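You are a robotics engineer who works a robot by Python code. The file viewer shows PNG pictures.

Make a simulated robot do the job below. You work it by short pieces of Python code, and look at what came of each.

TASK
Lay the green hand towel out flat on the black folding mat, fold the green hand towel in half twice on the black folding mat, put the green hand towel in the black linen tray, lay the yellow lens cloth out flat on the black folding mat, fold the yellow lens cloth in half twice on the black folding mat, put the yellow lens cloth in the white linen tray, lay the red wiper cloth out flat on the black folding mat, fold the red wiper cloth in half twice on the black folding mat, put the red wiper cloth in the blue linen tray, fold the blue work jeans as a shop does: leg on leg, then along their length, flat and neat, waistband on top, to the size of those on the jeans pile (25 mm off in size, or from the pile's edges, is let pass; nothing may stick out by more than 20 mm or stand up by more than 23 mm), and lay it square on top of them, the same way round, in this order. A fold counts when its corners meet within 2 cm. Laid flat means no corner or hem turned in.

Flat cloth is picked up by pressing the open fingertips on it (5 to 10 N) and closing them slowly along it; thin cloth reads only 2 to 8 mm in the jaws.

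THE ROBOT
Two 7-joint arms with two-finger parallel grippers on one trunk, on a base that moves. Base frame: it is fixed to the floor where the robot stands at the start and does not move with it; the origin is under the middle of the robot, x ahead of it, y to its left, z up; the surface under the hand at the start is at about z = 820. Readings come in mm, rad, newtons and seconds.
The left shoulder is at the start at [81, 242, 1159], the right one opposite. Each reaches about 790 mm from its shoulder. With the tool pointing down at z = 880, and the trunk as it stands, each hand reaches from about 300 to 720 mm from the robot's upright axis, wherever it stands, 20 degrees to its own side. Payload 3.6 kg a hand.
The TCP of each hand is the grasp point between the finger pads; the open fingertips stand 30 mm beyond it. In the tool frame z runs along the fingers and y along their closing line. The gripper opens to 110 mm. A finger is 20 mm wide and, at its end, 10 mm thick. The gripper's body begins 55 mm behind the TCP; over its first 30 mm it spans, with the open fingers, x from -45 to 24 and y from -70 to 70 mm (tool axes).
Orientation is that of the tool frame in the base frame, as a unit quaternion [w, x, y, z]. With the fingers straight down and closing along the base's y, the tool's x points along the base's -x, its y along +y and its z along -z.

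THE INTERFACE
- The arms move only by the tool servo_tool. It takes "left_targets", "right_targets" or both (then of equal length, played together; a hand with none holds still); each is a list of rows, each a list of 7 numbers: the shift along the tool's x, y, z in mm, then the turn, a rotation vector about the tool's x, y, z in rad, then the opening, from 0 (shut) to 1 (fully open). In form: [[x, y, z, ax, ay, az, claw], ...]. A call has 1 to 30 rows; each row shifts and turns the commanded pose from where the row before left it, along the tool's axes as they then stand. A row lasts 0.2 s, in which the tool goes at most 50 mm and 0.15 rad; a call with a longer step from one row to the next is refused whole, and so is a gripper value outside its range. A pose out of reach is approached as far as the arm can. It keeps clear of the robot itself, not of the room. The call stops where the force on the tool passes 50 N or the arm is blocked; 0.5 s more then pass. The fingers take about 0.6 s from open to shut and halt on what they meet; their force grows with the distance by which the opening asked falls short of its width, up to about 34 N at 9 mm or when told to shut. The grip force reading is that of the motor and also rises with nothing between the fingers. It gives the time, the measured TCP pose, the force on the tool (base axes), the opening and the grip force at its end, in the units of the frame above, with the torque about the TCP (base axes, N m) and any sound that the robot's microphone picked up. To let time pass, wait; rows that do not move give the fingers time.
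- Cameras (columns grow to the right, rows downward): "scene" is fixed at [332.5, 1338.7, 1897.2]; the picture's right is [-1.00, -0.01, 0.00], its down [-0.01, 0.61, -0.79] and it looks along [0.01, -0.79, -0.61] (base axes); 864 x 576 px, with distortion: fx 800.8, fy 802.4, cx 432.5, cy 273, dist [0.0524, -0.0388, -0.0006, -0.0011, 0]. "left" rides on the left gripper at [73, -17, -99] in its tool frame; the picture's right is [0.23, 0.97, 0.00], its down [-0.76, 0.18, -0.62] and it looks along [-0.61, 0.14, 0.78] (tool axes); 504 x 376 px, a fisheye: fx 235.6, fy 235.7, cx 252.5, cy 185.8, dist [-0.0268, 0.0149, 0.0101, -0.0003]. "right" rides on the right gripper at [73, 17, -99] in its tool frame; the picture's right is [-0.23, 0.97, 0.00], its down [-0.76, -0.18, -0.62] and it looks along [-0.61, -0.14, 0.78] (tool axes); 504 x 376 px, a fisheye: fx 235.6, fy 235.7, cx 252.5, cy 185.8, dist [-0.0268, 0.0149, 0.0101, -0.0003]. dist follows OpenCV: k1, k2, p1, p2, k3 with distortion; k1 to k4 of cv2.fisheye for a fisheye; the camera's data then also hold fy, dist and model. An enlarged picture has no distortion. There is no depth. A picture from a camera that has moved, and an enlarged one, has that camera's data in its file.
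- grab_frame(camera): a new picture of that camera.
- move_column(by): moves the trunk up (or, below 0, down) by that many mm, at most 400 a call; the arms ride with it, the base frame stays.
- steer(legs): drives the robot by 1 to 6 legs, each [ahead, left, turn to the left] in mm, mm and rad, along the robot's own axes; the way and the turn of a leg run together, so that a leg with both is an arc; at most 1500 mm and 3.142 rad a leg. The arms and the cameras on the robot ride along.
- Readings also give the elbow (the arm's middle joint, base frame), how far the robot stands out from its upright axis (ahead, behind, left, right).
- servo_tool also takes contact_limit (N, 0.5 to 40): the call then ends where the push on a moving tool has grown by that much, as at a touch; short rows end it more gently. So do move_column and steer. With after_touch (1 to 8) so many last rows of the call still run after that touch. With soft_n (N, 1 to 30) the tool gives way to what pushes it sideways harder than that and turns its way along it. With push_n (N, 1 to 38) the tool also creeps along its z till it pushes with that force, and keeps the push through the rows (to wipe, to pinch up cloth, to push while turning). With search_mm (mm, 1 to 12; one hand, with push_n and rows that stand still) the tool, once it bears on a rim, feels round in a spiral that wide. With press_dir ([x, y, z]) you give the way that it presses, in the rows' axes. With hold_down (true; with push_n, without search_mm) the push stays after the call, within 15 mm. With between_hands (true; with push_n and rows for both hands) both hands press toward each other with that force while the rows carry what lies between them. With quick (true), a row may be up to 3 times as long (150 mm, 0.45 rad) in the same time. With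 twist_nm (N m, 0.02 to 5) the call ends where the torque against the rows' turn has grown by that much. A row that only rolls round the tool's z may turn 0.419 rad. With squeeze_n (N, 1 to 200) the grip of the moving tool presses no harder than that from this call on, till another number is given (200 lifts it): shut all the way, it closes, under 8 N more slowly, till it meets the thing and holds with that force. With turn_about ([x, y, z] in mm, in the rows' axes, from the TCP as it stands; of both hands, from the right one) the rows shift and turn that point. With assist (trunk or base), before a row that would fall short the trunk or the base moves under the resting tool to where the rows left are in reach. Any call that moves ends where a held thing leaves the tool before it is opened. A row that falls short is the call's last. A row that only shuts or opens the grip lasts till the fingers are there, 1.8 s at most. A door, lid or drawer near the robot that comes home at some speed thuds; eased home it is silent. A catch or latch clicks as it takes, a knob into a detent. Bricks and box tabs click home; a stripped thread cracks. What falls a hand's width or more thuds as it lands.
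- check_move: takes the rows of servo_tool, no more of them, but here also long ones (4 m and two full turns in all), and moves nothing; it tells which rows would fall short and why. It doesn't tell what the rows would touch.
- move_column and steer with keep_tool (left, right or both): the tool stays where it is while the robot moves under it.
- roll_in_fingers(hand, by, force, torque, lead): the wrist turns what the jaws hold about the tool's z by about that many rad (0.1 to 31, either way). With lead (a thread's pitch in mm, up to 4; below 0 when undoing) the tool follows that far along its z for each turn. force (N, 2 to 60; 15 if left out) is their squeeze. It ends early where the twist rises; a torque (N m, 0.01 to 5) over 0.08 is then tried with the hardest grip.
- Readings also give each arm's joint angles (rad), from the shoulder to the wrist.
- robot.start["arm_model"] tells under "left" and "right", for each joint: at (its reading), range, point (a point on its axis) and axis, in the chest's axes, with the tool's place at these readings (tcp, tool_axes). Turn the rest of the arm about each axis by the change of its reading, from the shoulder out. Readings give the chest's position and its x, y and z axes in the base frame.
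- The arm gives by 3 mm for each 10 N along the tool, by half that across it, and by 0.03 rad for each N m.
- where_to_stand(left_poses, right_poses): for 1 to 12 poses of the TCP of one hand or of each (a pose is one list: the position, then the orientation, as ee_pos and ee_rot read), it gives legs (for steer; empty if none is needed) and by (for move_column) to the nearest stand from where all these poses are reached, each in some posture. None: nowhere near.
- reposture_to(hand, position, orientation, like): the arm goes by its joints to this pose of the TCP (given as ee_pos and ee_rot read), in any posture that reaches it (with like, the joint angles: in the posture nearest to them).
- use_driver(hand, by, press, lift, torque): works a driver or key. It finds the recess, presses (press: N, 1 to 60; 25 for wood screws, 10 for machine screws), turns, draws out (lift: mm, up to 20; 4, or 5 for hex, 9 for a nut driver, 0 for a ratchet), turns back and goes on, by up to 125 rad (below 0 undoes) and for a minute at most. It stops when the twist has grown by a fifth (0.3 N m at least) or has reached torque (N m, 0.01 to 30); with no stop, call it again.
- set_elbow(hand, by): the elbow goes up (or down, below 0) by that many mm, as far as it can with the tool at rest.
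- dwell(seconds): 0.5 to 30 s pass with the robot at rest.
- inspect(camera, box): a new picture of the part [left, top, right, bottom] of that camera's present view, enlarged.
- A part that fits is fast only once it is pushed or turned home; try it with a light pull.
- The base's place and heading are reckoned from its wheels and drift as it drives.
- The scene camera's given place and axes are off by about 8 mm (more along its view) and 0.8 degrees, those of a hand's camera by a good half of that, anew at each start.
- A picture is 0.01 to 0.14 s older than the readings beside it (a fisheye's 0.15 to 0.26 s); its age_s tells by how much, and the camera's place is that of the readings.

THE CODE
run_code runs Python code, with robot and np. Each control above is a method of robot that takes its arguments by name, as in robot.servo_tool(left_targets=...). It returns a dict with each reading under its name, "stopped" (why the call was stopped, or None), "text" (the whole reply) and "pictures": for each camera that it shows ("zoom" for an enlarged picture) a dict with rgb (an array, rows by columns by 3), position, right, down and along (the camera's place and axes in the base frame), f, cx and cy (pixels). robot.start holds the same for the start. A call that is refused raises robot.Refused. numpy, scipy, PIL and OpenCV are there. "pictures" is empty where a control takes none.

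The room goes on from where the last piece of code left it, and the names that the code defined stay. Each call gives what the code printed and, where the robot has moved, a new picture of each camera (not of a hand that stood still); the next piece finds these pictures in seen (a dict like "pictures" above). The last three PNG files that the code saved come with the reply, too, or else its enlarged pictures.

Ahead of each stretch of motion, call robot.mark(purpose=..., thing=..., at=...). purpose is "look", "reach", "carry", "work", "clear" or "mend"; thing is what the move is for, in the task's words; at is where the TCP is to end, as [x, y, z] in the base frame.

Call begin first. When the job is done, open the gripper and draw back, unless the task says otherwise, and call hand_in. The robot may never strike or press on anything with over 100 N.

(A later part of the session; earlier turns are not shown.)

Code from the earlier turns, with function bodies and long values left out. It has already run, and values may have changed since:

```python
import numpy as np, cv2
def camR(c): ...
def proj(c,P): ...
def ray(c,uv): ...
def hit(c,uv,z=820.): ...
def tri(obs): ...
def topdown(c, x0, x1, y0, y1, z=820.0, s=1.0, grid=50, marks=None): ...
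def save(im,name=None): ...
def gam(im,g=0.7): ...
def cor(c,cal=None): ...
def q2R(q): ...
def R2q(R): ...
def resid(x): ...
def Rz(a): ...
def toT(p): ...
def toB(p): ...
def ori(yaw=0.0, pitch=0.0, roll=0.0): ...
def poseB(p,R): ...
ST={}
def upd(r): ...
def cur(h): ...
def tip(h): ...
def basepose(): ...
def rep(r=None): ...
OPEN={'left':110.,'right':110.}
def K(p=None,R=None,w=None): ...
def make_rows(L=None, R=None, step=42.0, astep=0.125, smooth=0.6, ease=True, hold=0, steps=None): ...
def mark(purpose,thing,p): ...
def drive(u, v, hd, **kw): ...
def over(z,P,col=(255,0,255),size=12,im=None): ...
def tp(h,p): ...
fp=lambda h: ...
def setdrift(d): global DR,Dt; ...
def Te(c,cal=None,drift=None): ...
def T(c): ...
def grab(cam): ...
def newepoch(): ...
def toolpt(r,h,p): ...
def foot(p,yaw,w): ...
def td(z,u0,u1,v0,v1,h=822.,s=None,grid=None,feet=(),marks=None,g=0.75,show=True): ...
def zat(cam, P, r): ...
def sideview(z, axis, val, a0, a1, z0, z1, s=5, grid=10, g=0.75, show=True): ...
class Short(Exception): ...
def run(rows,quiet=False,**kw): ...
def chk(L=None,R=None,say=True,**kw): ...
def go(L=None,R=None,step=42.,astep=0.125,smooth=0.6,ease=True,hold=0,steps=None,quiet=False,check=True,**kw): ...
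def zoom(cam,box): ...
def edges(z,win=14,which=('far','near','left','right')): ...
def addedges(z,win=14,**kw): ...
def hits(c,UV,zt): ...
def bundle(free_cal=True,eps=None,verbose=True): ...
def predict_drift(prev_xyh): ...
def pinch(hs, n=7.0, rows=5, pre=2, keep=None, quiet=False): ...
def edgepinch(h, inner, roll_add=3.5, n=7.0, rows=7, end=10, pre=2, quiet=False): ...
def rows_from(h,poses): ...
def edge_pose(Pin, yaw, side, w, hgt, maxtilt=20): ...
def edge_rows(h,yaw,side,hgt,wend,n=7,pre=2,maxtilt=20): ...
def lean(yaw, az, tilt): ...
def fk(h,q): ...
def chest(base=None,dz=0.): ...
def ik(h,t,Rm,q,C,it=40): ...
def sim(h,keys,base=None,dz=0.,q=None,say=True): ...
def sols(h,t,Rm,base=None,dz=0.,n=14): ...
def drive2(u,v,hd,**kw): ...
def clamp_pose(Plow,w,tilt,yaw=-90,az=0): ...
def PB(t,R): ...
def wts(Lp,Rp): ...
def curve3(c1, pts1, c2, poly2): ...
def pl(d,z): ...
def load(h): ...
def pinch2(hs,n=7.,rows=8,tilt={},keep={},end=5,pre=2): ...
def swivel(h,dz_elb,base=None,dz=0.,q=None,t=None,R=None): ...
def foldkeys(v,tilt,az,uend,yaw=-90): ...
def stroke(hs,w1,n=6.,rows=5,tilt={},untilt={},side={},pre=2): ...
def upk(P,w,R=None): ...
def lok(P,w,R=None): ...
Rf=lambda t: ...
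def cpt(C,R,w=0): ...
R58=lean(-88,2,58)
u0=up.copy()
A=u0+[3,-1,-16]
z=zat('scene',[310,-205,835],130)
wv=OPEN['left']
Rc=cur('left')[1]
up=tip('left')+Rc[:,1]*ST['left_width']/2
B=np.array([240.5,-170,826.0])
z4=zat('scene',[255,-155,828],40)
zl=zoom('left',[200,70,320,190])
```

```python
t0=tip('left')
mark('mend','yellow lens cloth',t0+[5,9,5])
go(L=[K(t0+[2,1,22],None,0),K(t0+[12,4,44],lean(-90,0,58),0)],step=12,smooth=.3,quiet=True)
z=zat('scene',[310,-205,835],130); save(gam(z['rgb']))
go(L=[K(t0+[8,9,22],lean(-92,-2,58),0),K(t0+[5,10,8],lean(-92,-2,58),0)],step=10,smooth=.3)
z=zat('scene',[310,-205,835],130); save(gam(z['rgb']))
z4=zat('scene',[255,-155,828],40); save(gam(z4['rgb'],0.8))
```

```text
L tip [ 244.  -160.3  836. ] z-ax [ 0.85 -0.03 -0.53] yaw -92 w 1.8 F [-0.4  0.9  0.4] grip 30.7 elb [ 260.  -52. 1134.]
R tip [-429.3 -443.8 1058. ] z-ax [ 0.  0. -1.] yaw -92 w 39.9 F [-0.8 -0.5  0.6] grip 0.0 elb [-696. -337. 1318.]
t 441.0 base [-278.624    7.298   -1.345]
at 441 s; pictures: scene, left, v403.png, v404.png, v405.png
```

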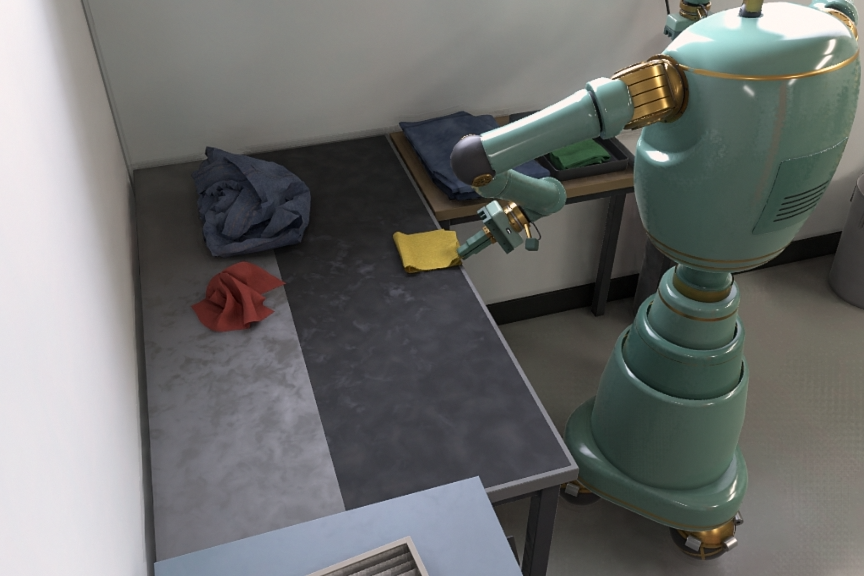

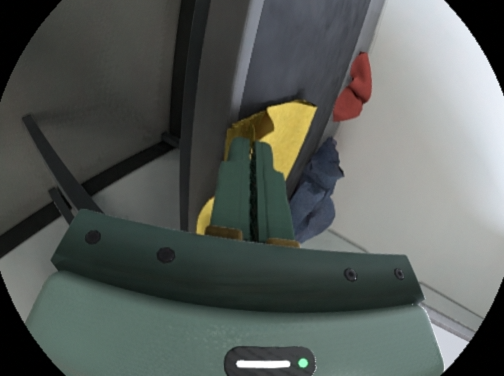

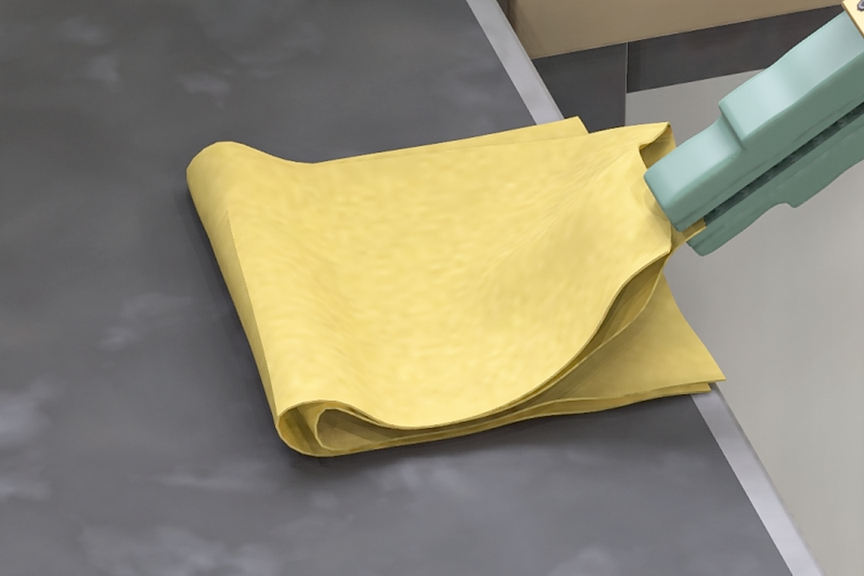

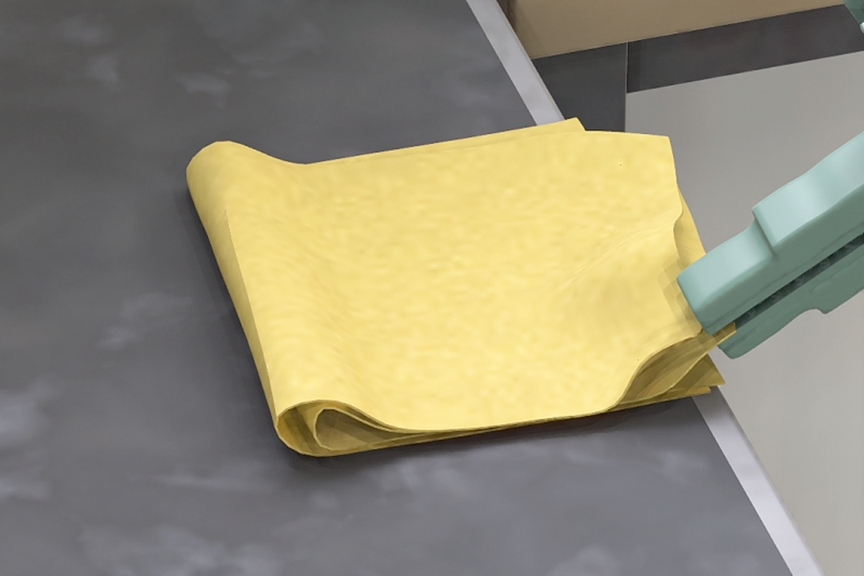

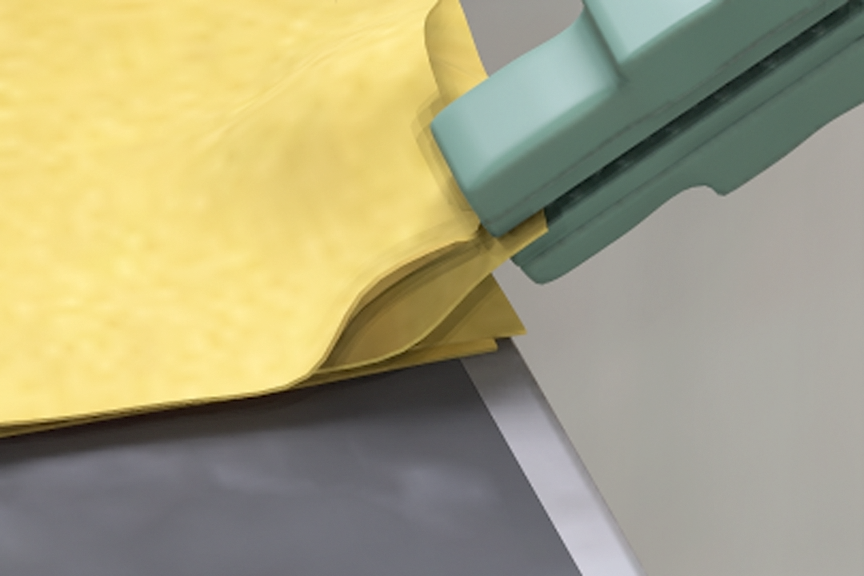

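```python
Rc=cur('left')[1]; up=tip('left')+Rc[:,1]*ST['left_width']/2
mark('mend','yellow lens cloth',[222,-215,825])
go(L=[upk(up+[-2,0,0],18,Rc),upk(up+[-8,-2,6],44,Rc),upk([230,-200,846],46,R58)],steps=[5,10,20],smooth=.2)
z=zat('scene',[310,-205,835],130); save(gam(z['rgb']))
td(z,200,400,-310,-100,h=826,grid=10)
zl=zoom('left',[180,30,340,260]); save(gam(zl['rgb'],0.8))
```

```text
L tip [ 218.8 -200.9  828. ] z-ax [ 0.85  0.03 -0.52] yaw -88 w 44.8 F [0.7 1.2 0.2] grip 0.1 elb [ 239.  -91. 1113.]
R tip [-429.2 -443.8 1058. ] z-ax [ 0.  0. -1.] yaw -92 w 39.9 F [0.8 0.7 0.3] grip 0.1 elb [-697. -340. 1323.]
t 442.9 base [-278.624    7.298   -1.345]
at 443 s; pictures: scene, left, v406.png, v407.png, v408.png
```

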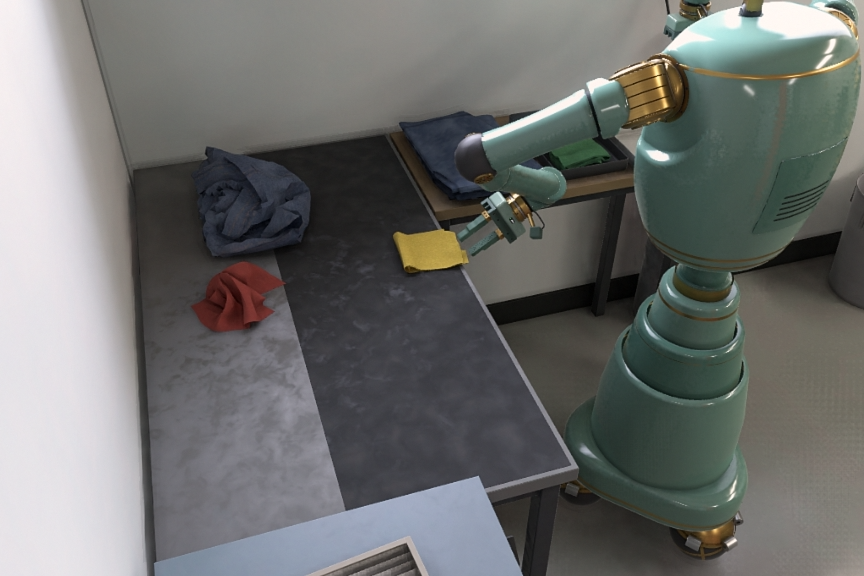

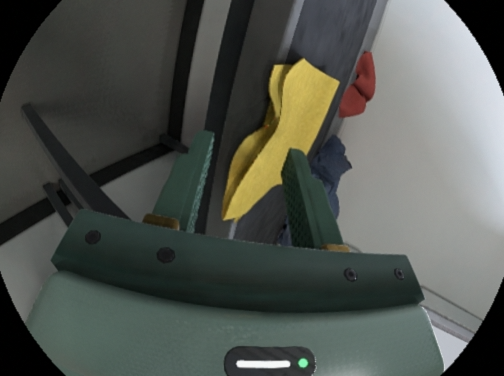

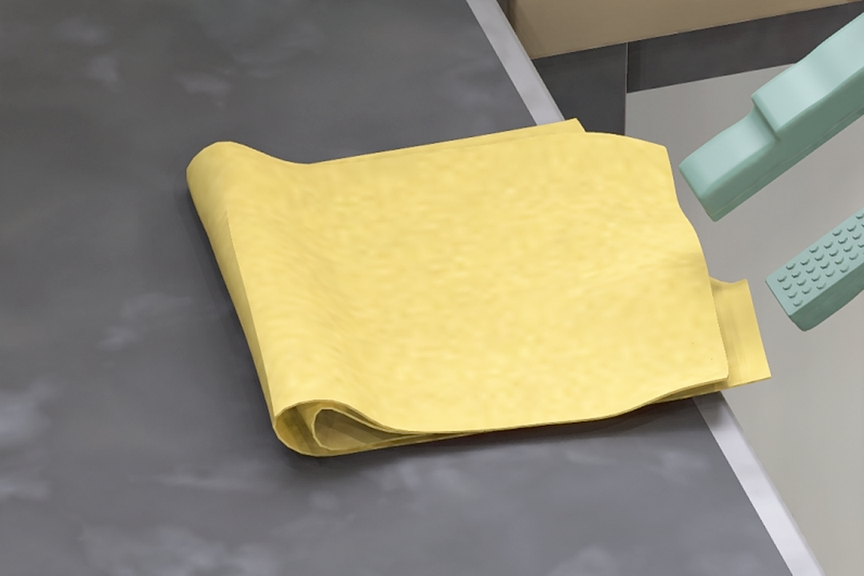

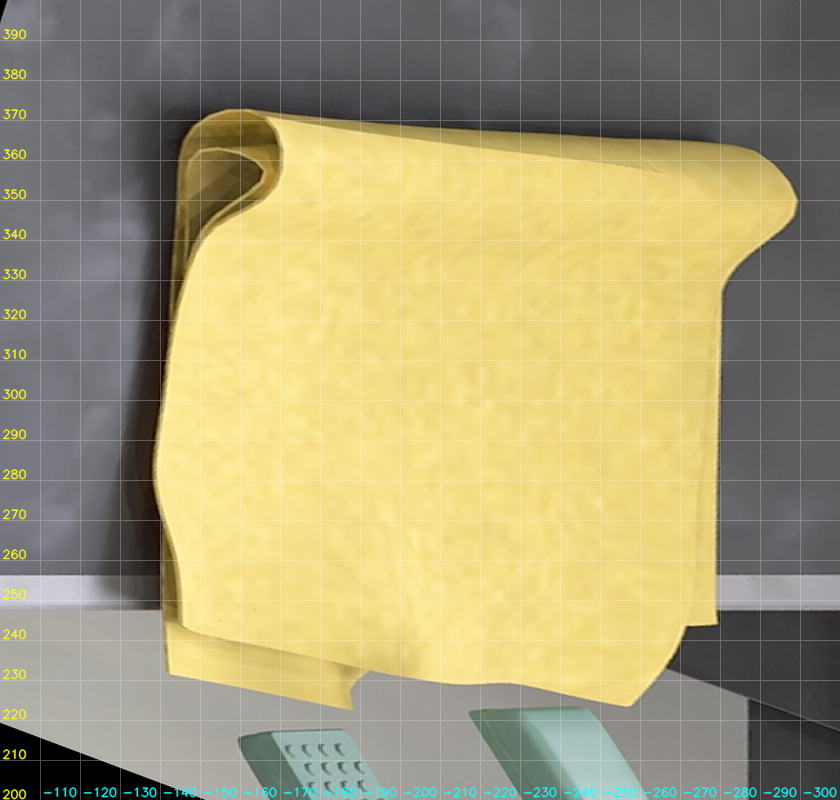

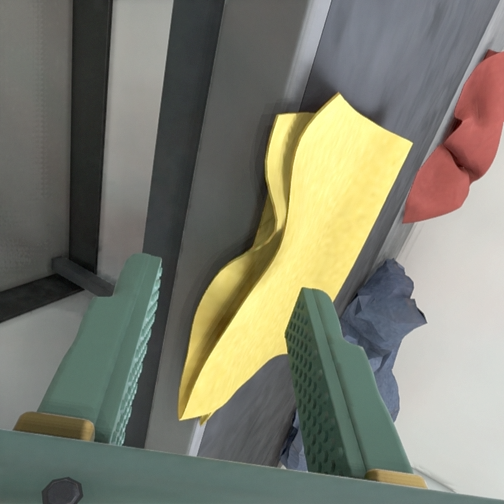

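```python
from scipy.optimize import minimize
def elast(xe,ye,tilt,Ltot=256.,Lb=14.5,th0=None,N=52):
    ds=Ltot/N; B=Lb**3; the=np.radians(90+tilt)
    def f(th):
        x=np.cumsum(np.cos(th))*ds; y=np.cumsum(np.sin(th))*ds
        d=np.diff(np.r_[0,th,the]); kp=400.; kf=20.
        neg=np.minimum(y,0)
        E=B/2/ds*np.sum(d**2)+ds*np.sum(y)+kf/2*np.sum(neg**2)+kp/2*((x[-1]-xe)**2+(y[-1]-ye)**2)
        gy=ds+kf*neg; gy[-1]+=kp*(y[-1]-ye); gx=kp*(x[-1]-xe)
        Gy=np.cumsum(gy[::-1])[::-1]
        g=B/ds*(d[:-1]-d[1:])+Gy*np.cos(th)*ds-gx*np.sin(th)*ds
        return E,g
    if th0 is None: th0=np.r_[np.zeros(N//2),np.full(N-N//2,np.pi/2)]
    r=minimize(f,th0,jac=True,method='BFGS',options=dict(maxiter=3000,gtol=1e-2)); th=r.x
    x=np.r_[0,np.cumsum(np.cos(th))*ds]; y=np.r_[0,np.cumsum(np.sin(th))*ds]
    ia=np.argmax(x); ym=y[ia+3:].min() if ia<N-4 else np.nan
    it=ia+np.argmax(np.diff(y[ia:])<0) if (np.diff(y[ia:])<0).any() else None
    gap=y[it:].min() if it is not None else np.nan
    return th,x,y,x[ia],ia*ds,gap,400*(x[-1]-xe)
print('hand u, z -> apex u, apex s, min gap, H')
for xe in (120,100,80,60,45,30):
    th=None; out=[]
    for ye in (130,115,100,85,70,55,40):
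        th,x,y,xa,sa,gap,H=elast(xe,ye,40,th0=th)
        out.append('z%d:%d/%s/%d'%(ye+823,243+xa,'-' if np.isnan(gap) else int(gap),H))
    print(243+xe,'  '.join(out))
```

```text
hand u, z -> apex u, apex s, min gap, H
363 z953:375/-/6  z938:386/-/10  z923:396/-/13  z908:405/-/13  z893:412/-/12  z878:417/-/9  z863:420/11/4
343 z953:370/-/11  z938:380/-/13  z923:389/-/13  z908:396/-/12  z893:400/-/8  z878:399/6/0  z863:403/0/-1
323 z953:364/-/13  z938:372/-/13  z923:379/-/12  z908:383/-/8  z893:376/0/-3  z878:384/0/-1  z863:393/0/0
303 z953:356/-/13  z938:362/-/11  z923:364/13/6  z908:359/0/-1  z893:367/0/-1  z878:375/0/0  z863:383/0/0
288 z953:348/-/11  z938:350/13/6  z923:344/0/-1  z908:352/0/-1  z893:360/0/0  z878:369/0/0  z863:376/0/0
273 z953:335/14/6  z938:329/0/-1  z923:336/0/-1  z908:345/0/0  z893:354/0/0  z878:361/0/0  z863:369/0/0
at 443 s; pictures: none, as the robot has not moved
```

```python
Rg=lean(-98,-8,58)
B=np.array([240.5,-216,829.0])
mark('mend','yellow lens cloth',B)
go(L=[upk(B+[-3,0,6],44,Rg),upk(B+[0,0,1],30,Rg),upk(B+[0,0,1],10,Rg),upk(B+[1.5,0,3],0,Rg)],steps=[12,4,4,4],smooth=0,ease=False,hold=3)
z=zat('scene',[310,-205,835],130); save(gam(z['rgb']))
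zl=zoom('left',[180,30,340,260]); save(gam(zl['rgb'],0.8))
```

```text
L tip [ 242.2 -215.5  831.1] z-ax [ 0.84 -0.12 -0.53] yaw -98 w 2.0 F [-0.3  0.2  2.8] grip 33.9 elb [ 252.  -77. 1134.]
R tip [-429.5 -443.8 1057.9] z-ax [ 0.  0. -1.] yaw -92 w 39.9 F [0.4 0.7 0.2] grip 0.2 elb [-697. -340. 1323.]
t 445.2 base [-278.624    7.298   -1.345]
at 445 s; pictures: scene, left, v409.png, v410.png
```

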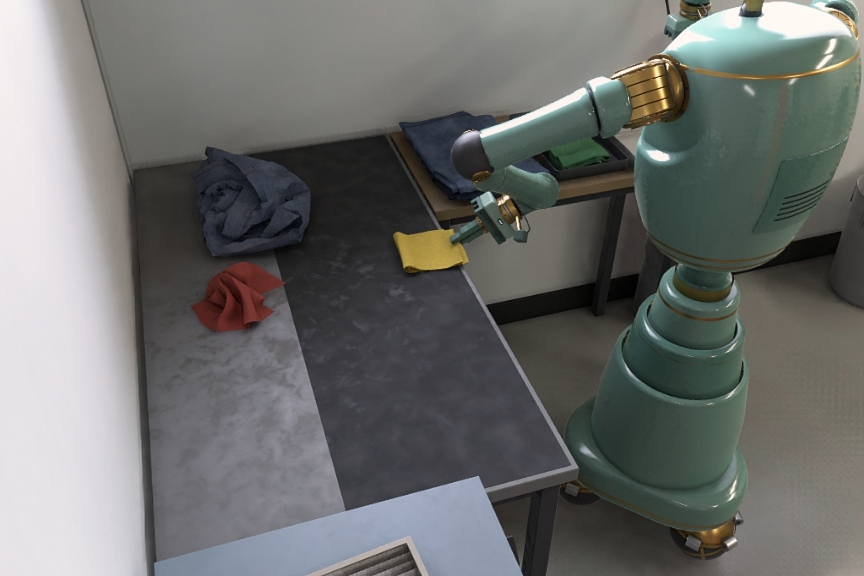

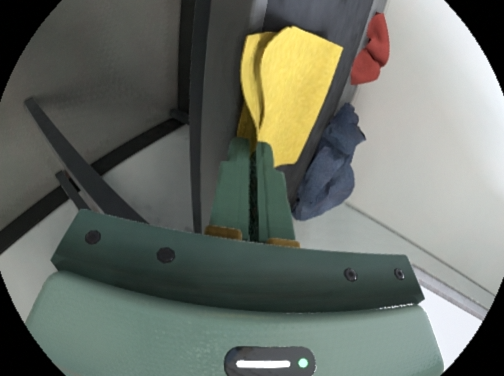

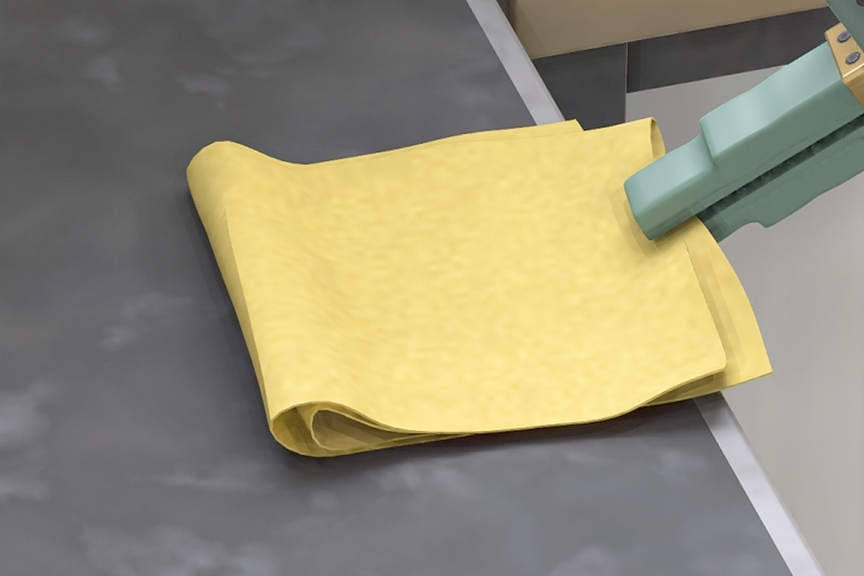

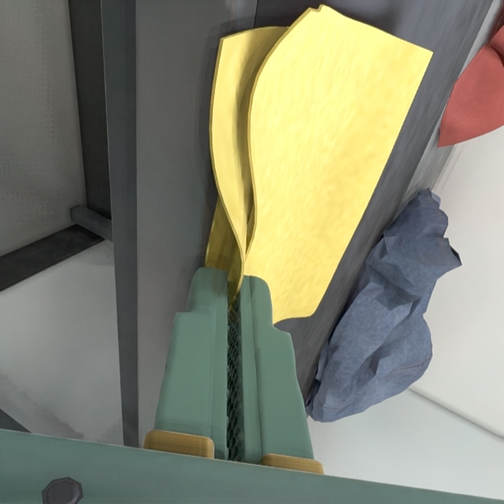

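```python
mark('mend','yellow lens cloth',[335,-221,914])
go(L=[K([252,-216,848],lean(-96,-6,57),0),K([280,-218,873],lean(-93,-3,52),0),K([308,-220,896],lean(-91,-1,46),0),K([334,-221,915],lean(-91,-1,42),0)],step=16,smooth=.3)
z=zat('scene',[320,-205,860],140); save(gam(z['rgb']))
td(z,200,420,-310,-100,h=826,grid=10)
zl=zoom('left',[140,0,380,280]); save(gam(zl['rgb'],0.8))
```

```text
L tip [ 334.1 -221.7  914.7] z-ax [ 0.68 -0.01 -0.74] yaw -91 w 1.9 F [0.7 0.2 0.6] grip 34.0 elb [ 287.   13. 1220.]
R tip [-429.3 -443.9 1057.9] z-ax [ 0.  0. -1.] yaw -92 w 39.9 F [-0.1  0.  -0.5] grip 0.1 elb [-697. -340. 1323.]
t 447.6 base [-278.624    7.298   -1.345]
at 448 s; pictures: scene, left, v411.png, v412.png, v413.png
```

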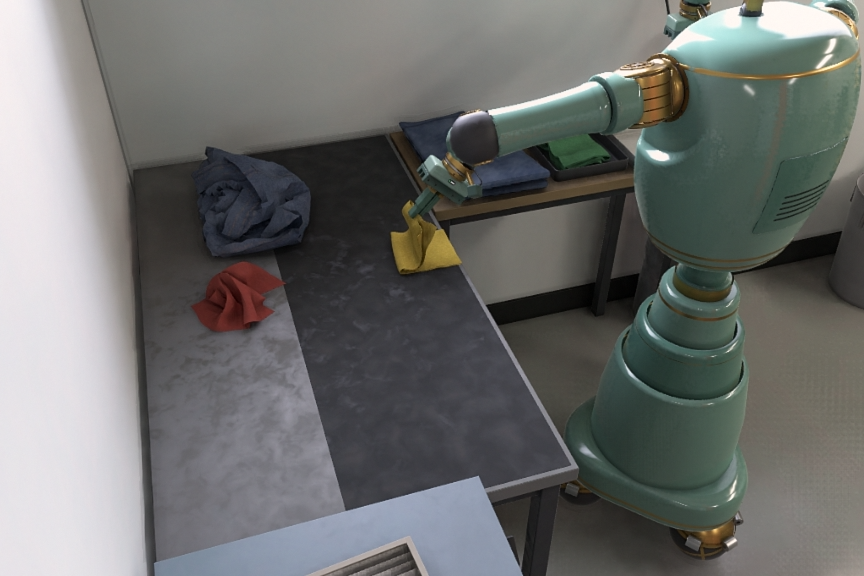

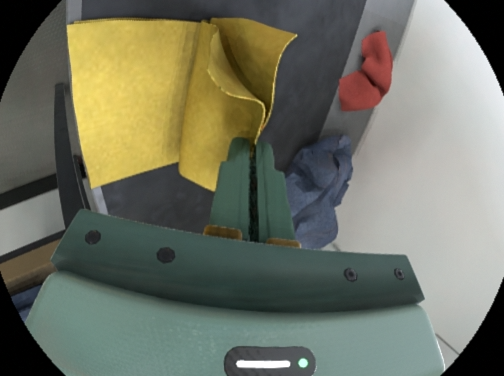

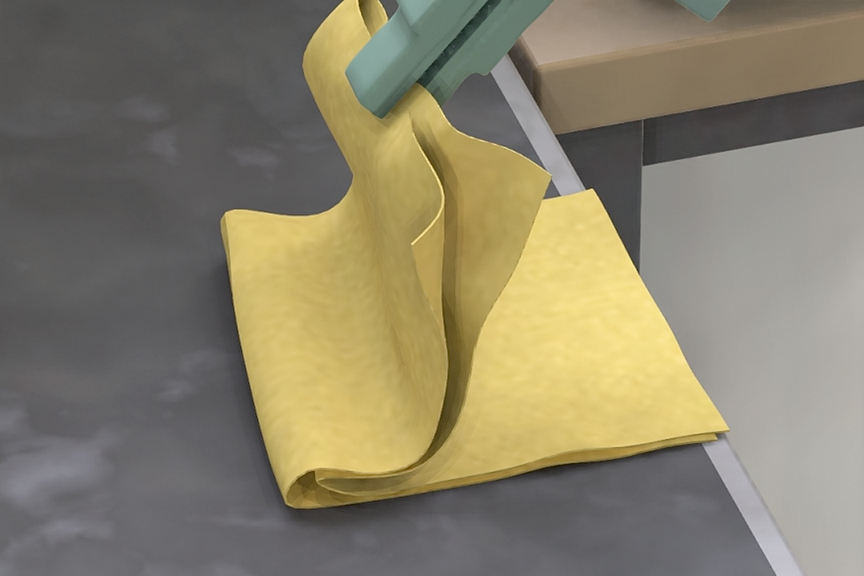

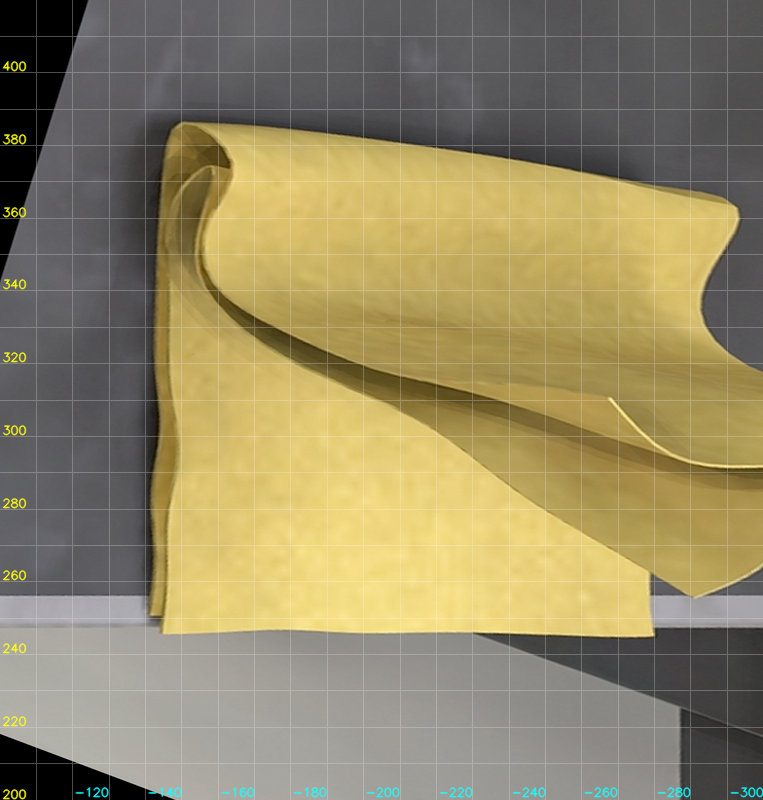

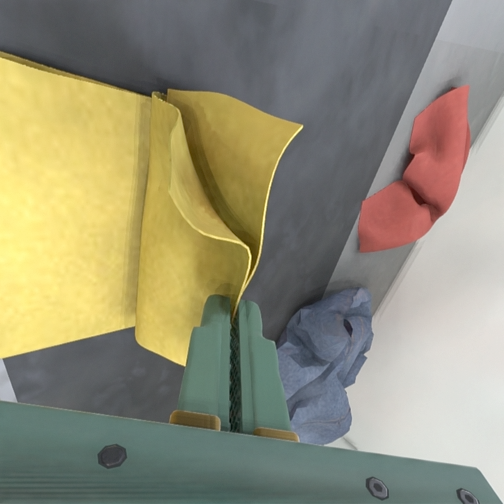

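```python
go(L=[K([345,-221,938],lean(-91,-1,55),0),K([370,-221,955],lean(-91,-1,60),0)],step=14,smooth=.3)
z=zat('scene',[330,-205,880],150); save(gam(z['rgb']))
td(z,200,420,-310,-100,h=826,grid=10)
zl=zoom('left',[100,0,380,300]); save(gam(zl['rgb'],0.8))
```

```text
L tip [ 369.8 -219.5  954.5] z-ax [ 0.86 -0.01 -0.51] yaw -91 w 1.9 F [-0.2  1.2  0.5] grip 34.2 elb [ 284.    8. 1220.]
R tip [-429.2 -443.8 1058. ] z-ax [ 0.  0. -1.] yaw -92 w 39.9 F [ 0.  -0.2  0.4] grip 0.0 elb [-698. -338. 1323.]
t 449.4 base [-278.624    7.298   -1.345]
at 451 s; pictures: scene, left, v414.png, v415.png, v416.png
```

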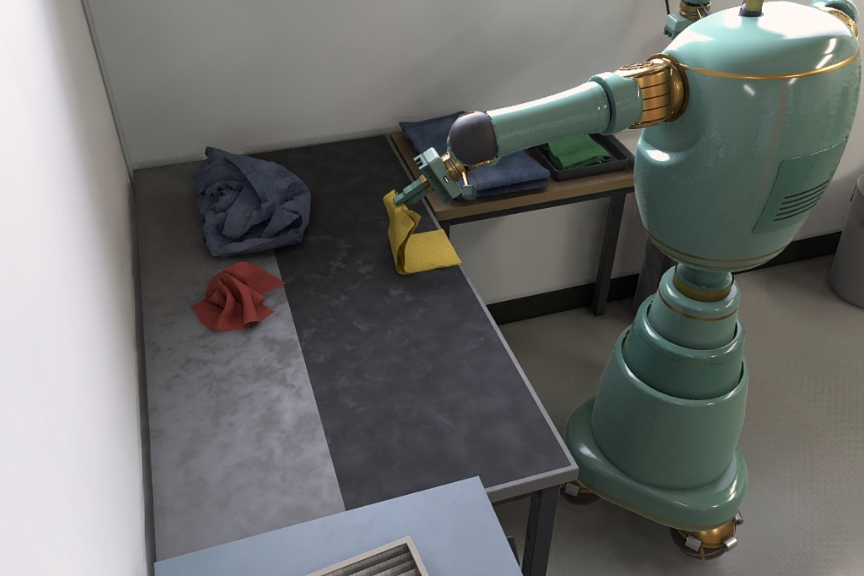

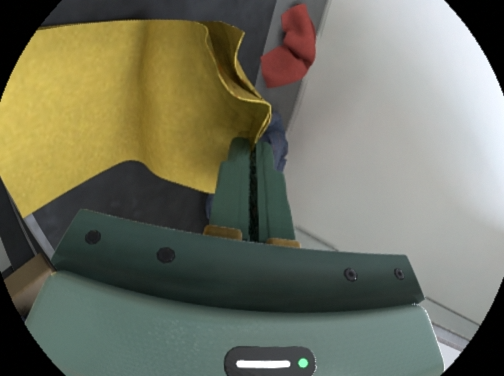

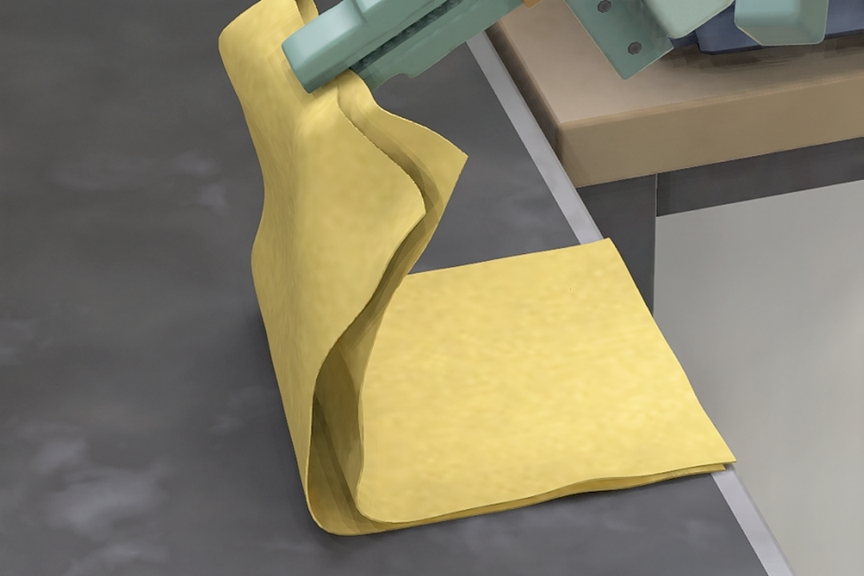

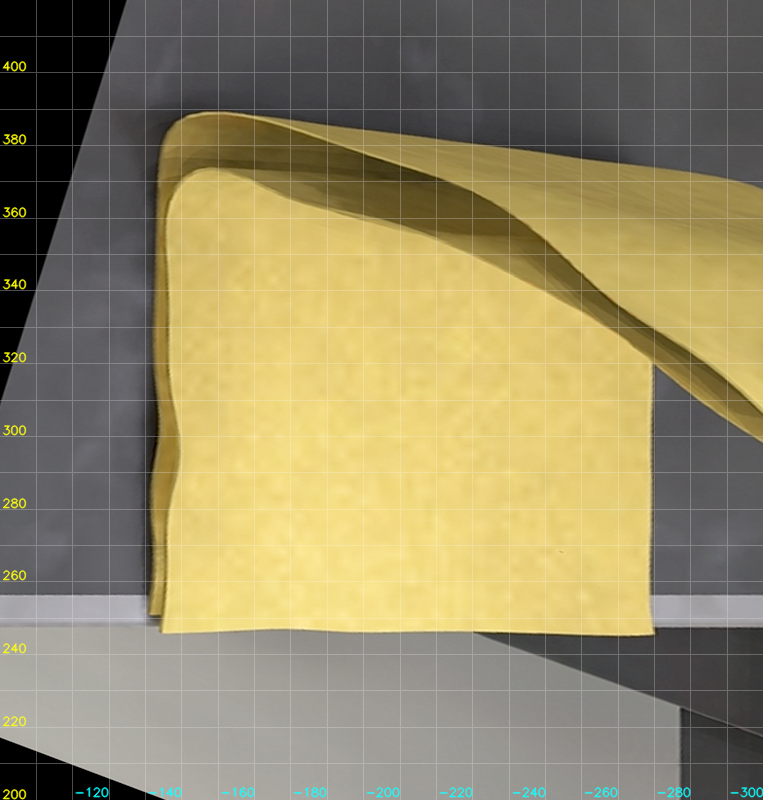

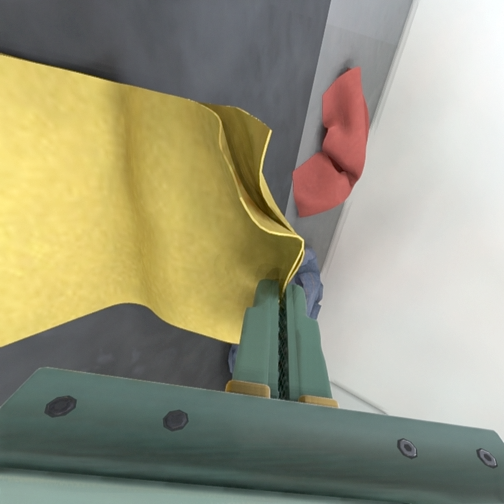

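```python
print(hit(T(zl),(135,302),828).round(0),hit(T(z),(252,260),832).round(0))
mark('work','yellow lens cloth',[260,-221,836])
go(L=[K([348,-220,942],lean(-91,-1,60),0),K([320,-220,908],lean(-91,-1,60),0),K([296,-220,878],lean(-91,-1,60),0)],step=16,smooth=.4)
z=zat('scene',[320,-205,850],135); save(gam(z['rgb']))
td(z,200,420,-310,-100,h=828,grid=10)
zl=zoom('left',[100,0,380,300]); save(gam(zl['rgb'],0.8))
```

```text
[ 370. -290.  828.] [ 371. -296.  832.]
L tip [ 295.1 -221.2  877.7] z-ax [ 0.87 -0.01 -0.5 ] yaw -91 w 1.9 F [ 0.4 -0.4 -0.7] grip 34.2 elb [ 268.  -60. 1165.]
R tip [-429.3 -443.9 1058. ] z-ax [ 0.  0. -1.] yaw -92 w 39.9 F [-0.5  0.4  0.6] grip 0.1 elb [-695. -335. 1318.]
t 452.5 base [-278.624    7.298   -1.345]
at 453 s; pictures: scene, left, v417.png, v418.png, v419.png
```

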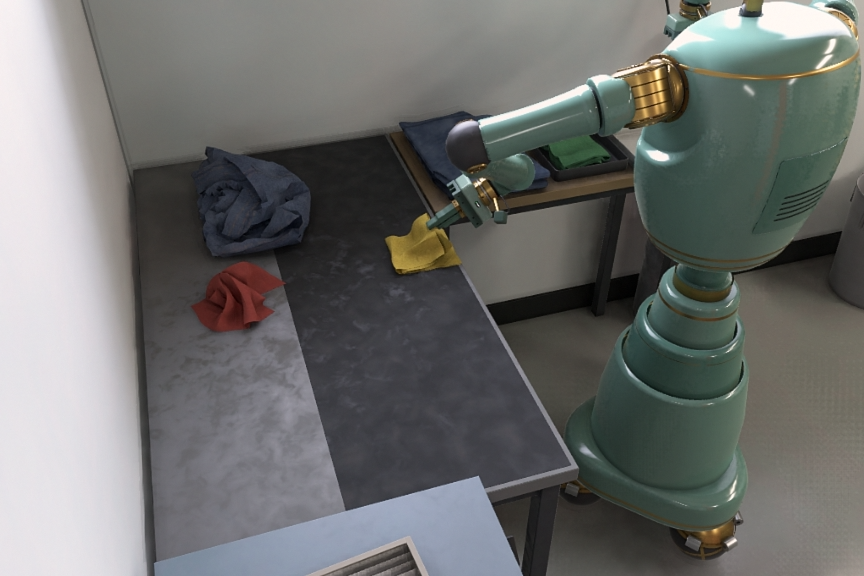

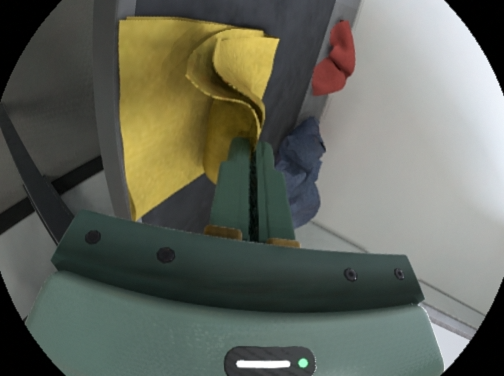

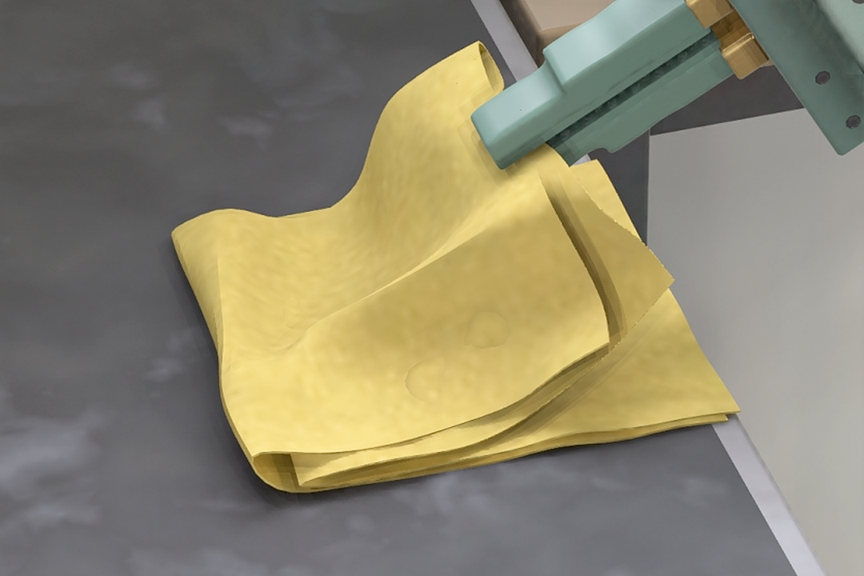

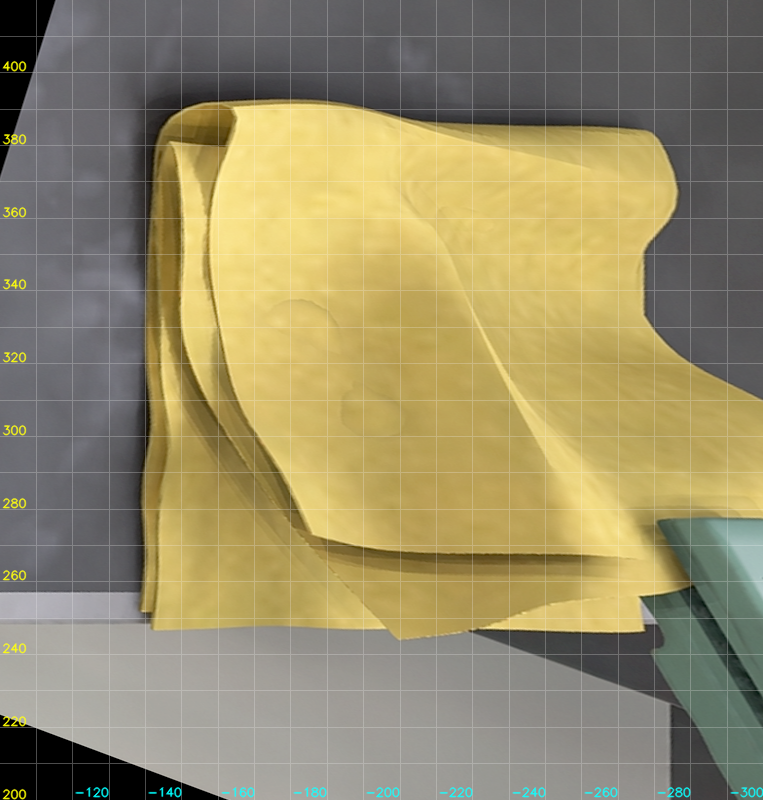

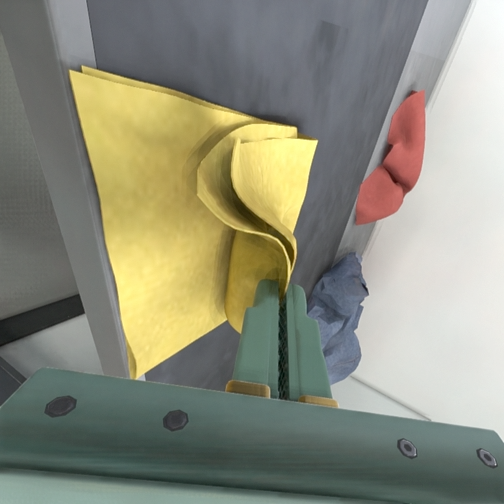

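```python
go(L=[K([278,-220,872],lean(-91,-1,62),0),K([271,-220,862],lean(-91,-1,64),0)],step=8,smooth=.3)
z=zat('scene',[320,-205,850],135); save(gam(z['rgb']))
td(z,200,420,-310,-100,h=828,grid=10)
zl=zoom('left',[100,0,380,300]); save(gam(zl['rgb'],0.8))
```

```text
L tip [ 271.2 -220.4  862.8] z-ax [ 0.9  -0.02 -0.44] yaw -91 w 1.9 F [-0.5  0.1  0.3] grip 34.2 elb [ 256.  -79. 1141.]
R tip [-429.2 -443.8 1058. ] z-ax [ 0.  0. -1.] yaw -92 w 39.9 F [-0.3  0.   1. ] grip 0.2 elb [-695. -335. 1318.]
t 454.1 base [-278.624    7.298   -1.345]
at 454 s; pictures: scene, left, v420.png, v421.png, v422.png
```

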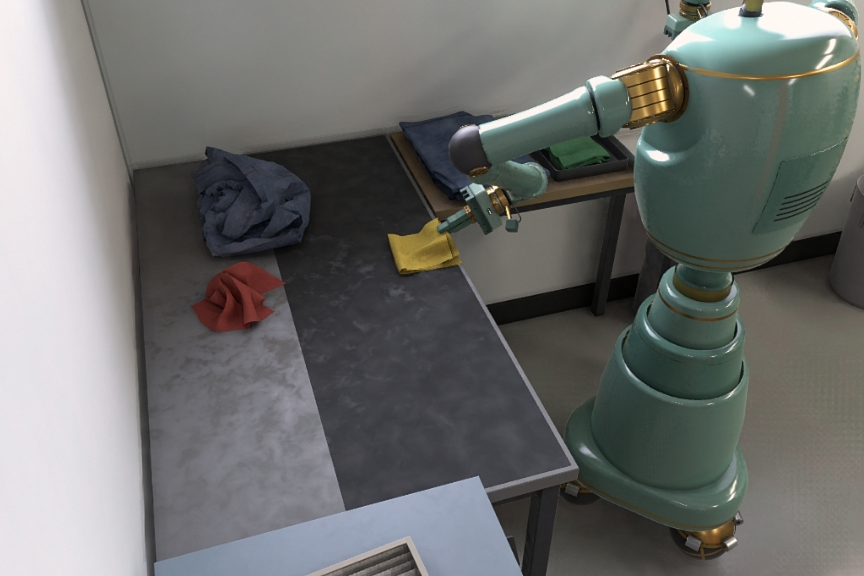

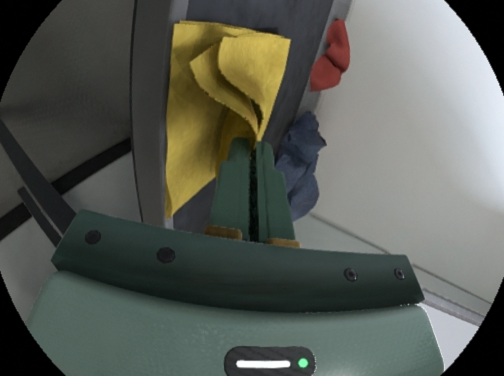

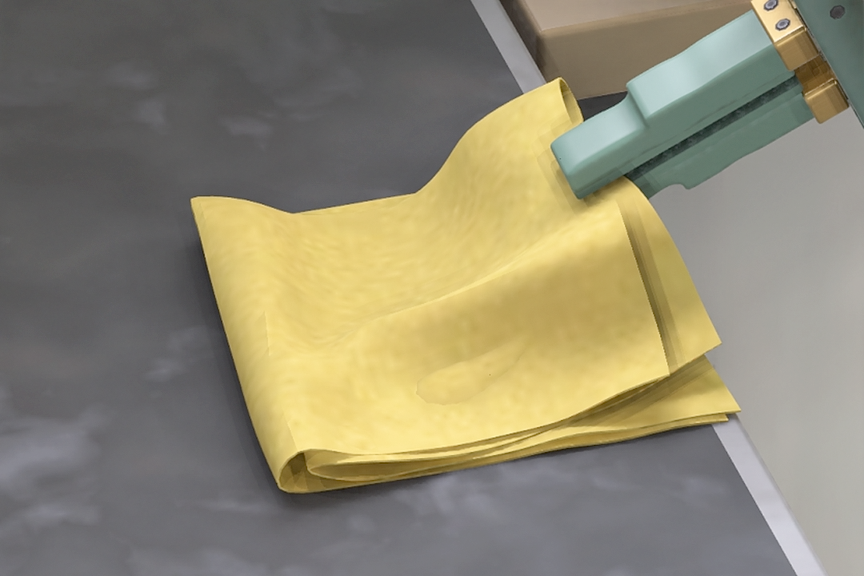

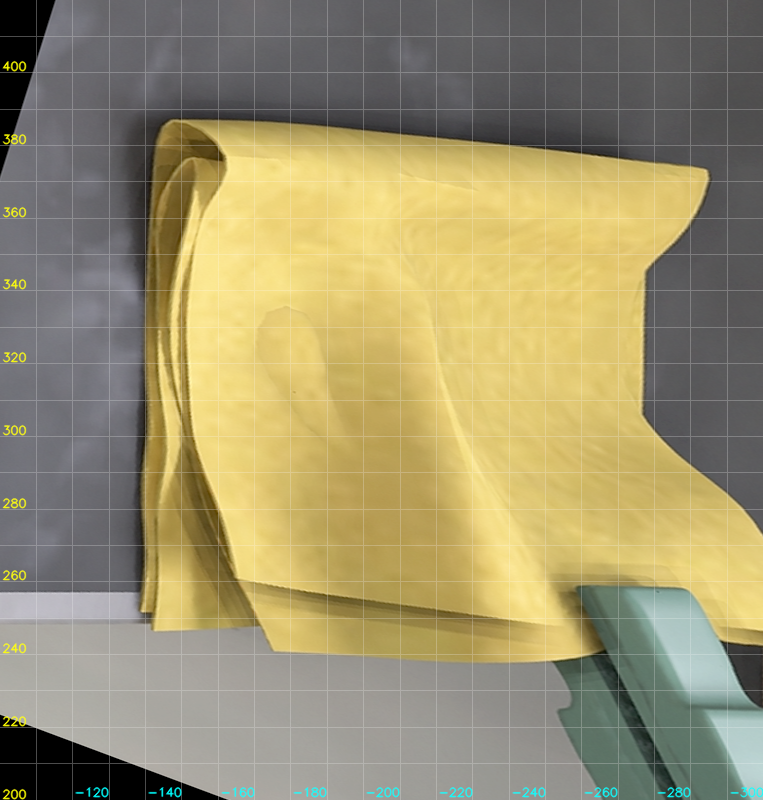

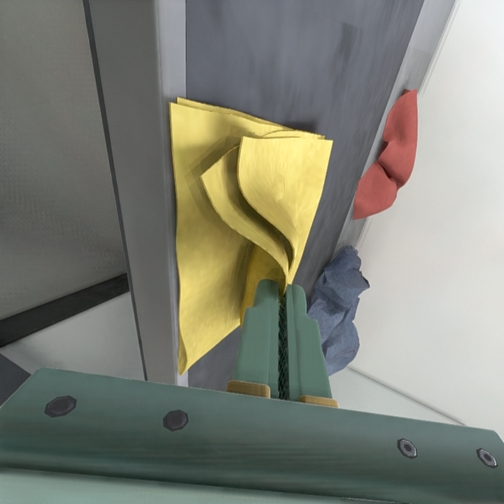

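```python
for n,a,b in [('L1',(728,419),(177,98)),('L2',(740,410),(170,104)),('L3',(720,343),(202,177)),('L4',(668,376),(241,138))]:
    P,rr=tri([(T(z),a),(T(zl),b)]); print(n,P.round(1),np.round(rr,1))
print(hit(T(zl),(184,374),823).round(1),hit(T(z),(560,78),866).round(0))
```

```text
L1 [ 247.6 -150.1  819.3] [0.3 0.3]
L2 [ 243.2 -152.   820.3] [0.3 0.3]
L3 [ 243.8 -169.9  833. ] [0.8 0.8]
L4 [ 264.7 -156.9  834.8] [0.7 0.7]
[ 243.7 -288.3  823. ] [ 261. -270.  866.]
at 454 s; pictures: none, as the robot has not moved
```

```python
go(L=[K([262,-220.4,846],lean(-91,-1,67),0),K([258,-220.4,836],lean(-91,-1,68),0)],step=7,smooth=.3)
z=zat('scene',[320,-205,850],135); save(gam(z['rgb']))
td(z,200,420,-310,-100,h=828,grid=10)
zl=zoom('left',[140,0,360,270]); save(gam(zl['rgb'],0.8))
```

```text
L tip [ 258.9 -219.6  836.6] z-ax [ 0.93 -0.02 -0.37] yaw -91 w 1.9 F [-0.9 -0.   0.4] grip 33.9 elb [ 235.  -98. 1114.]
R tip [-429.3 -443.9 1058. ] z-ax [ 0.  0. -1.] yaw -92 w 39.9 F [ 0.3 -0.9  0. ] grip 0.0 elb [-695. -335. 1318.]
t 456.0 base [-278.624    7.298   -1.345]
at 456 s; pictures: scene, left, v423.png, v424.png, v425.png
```

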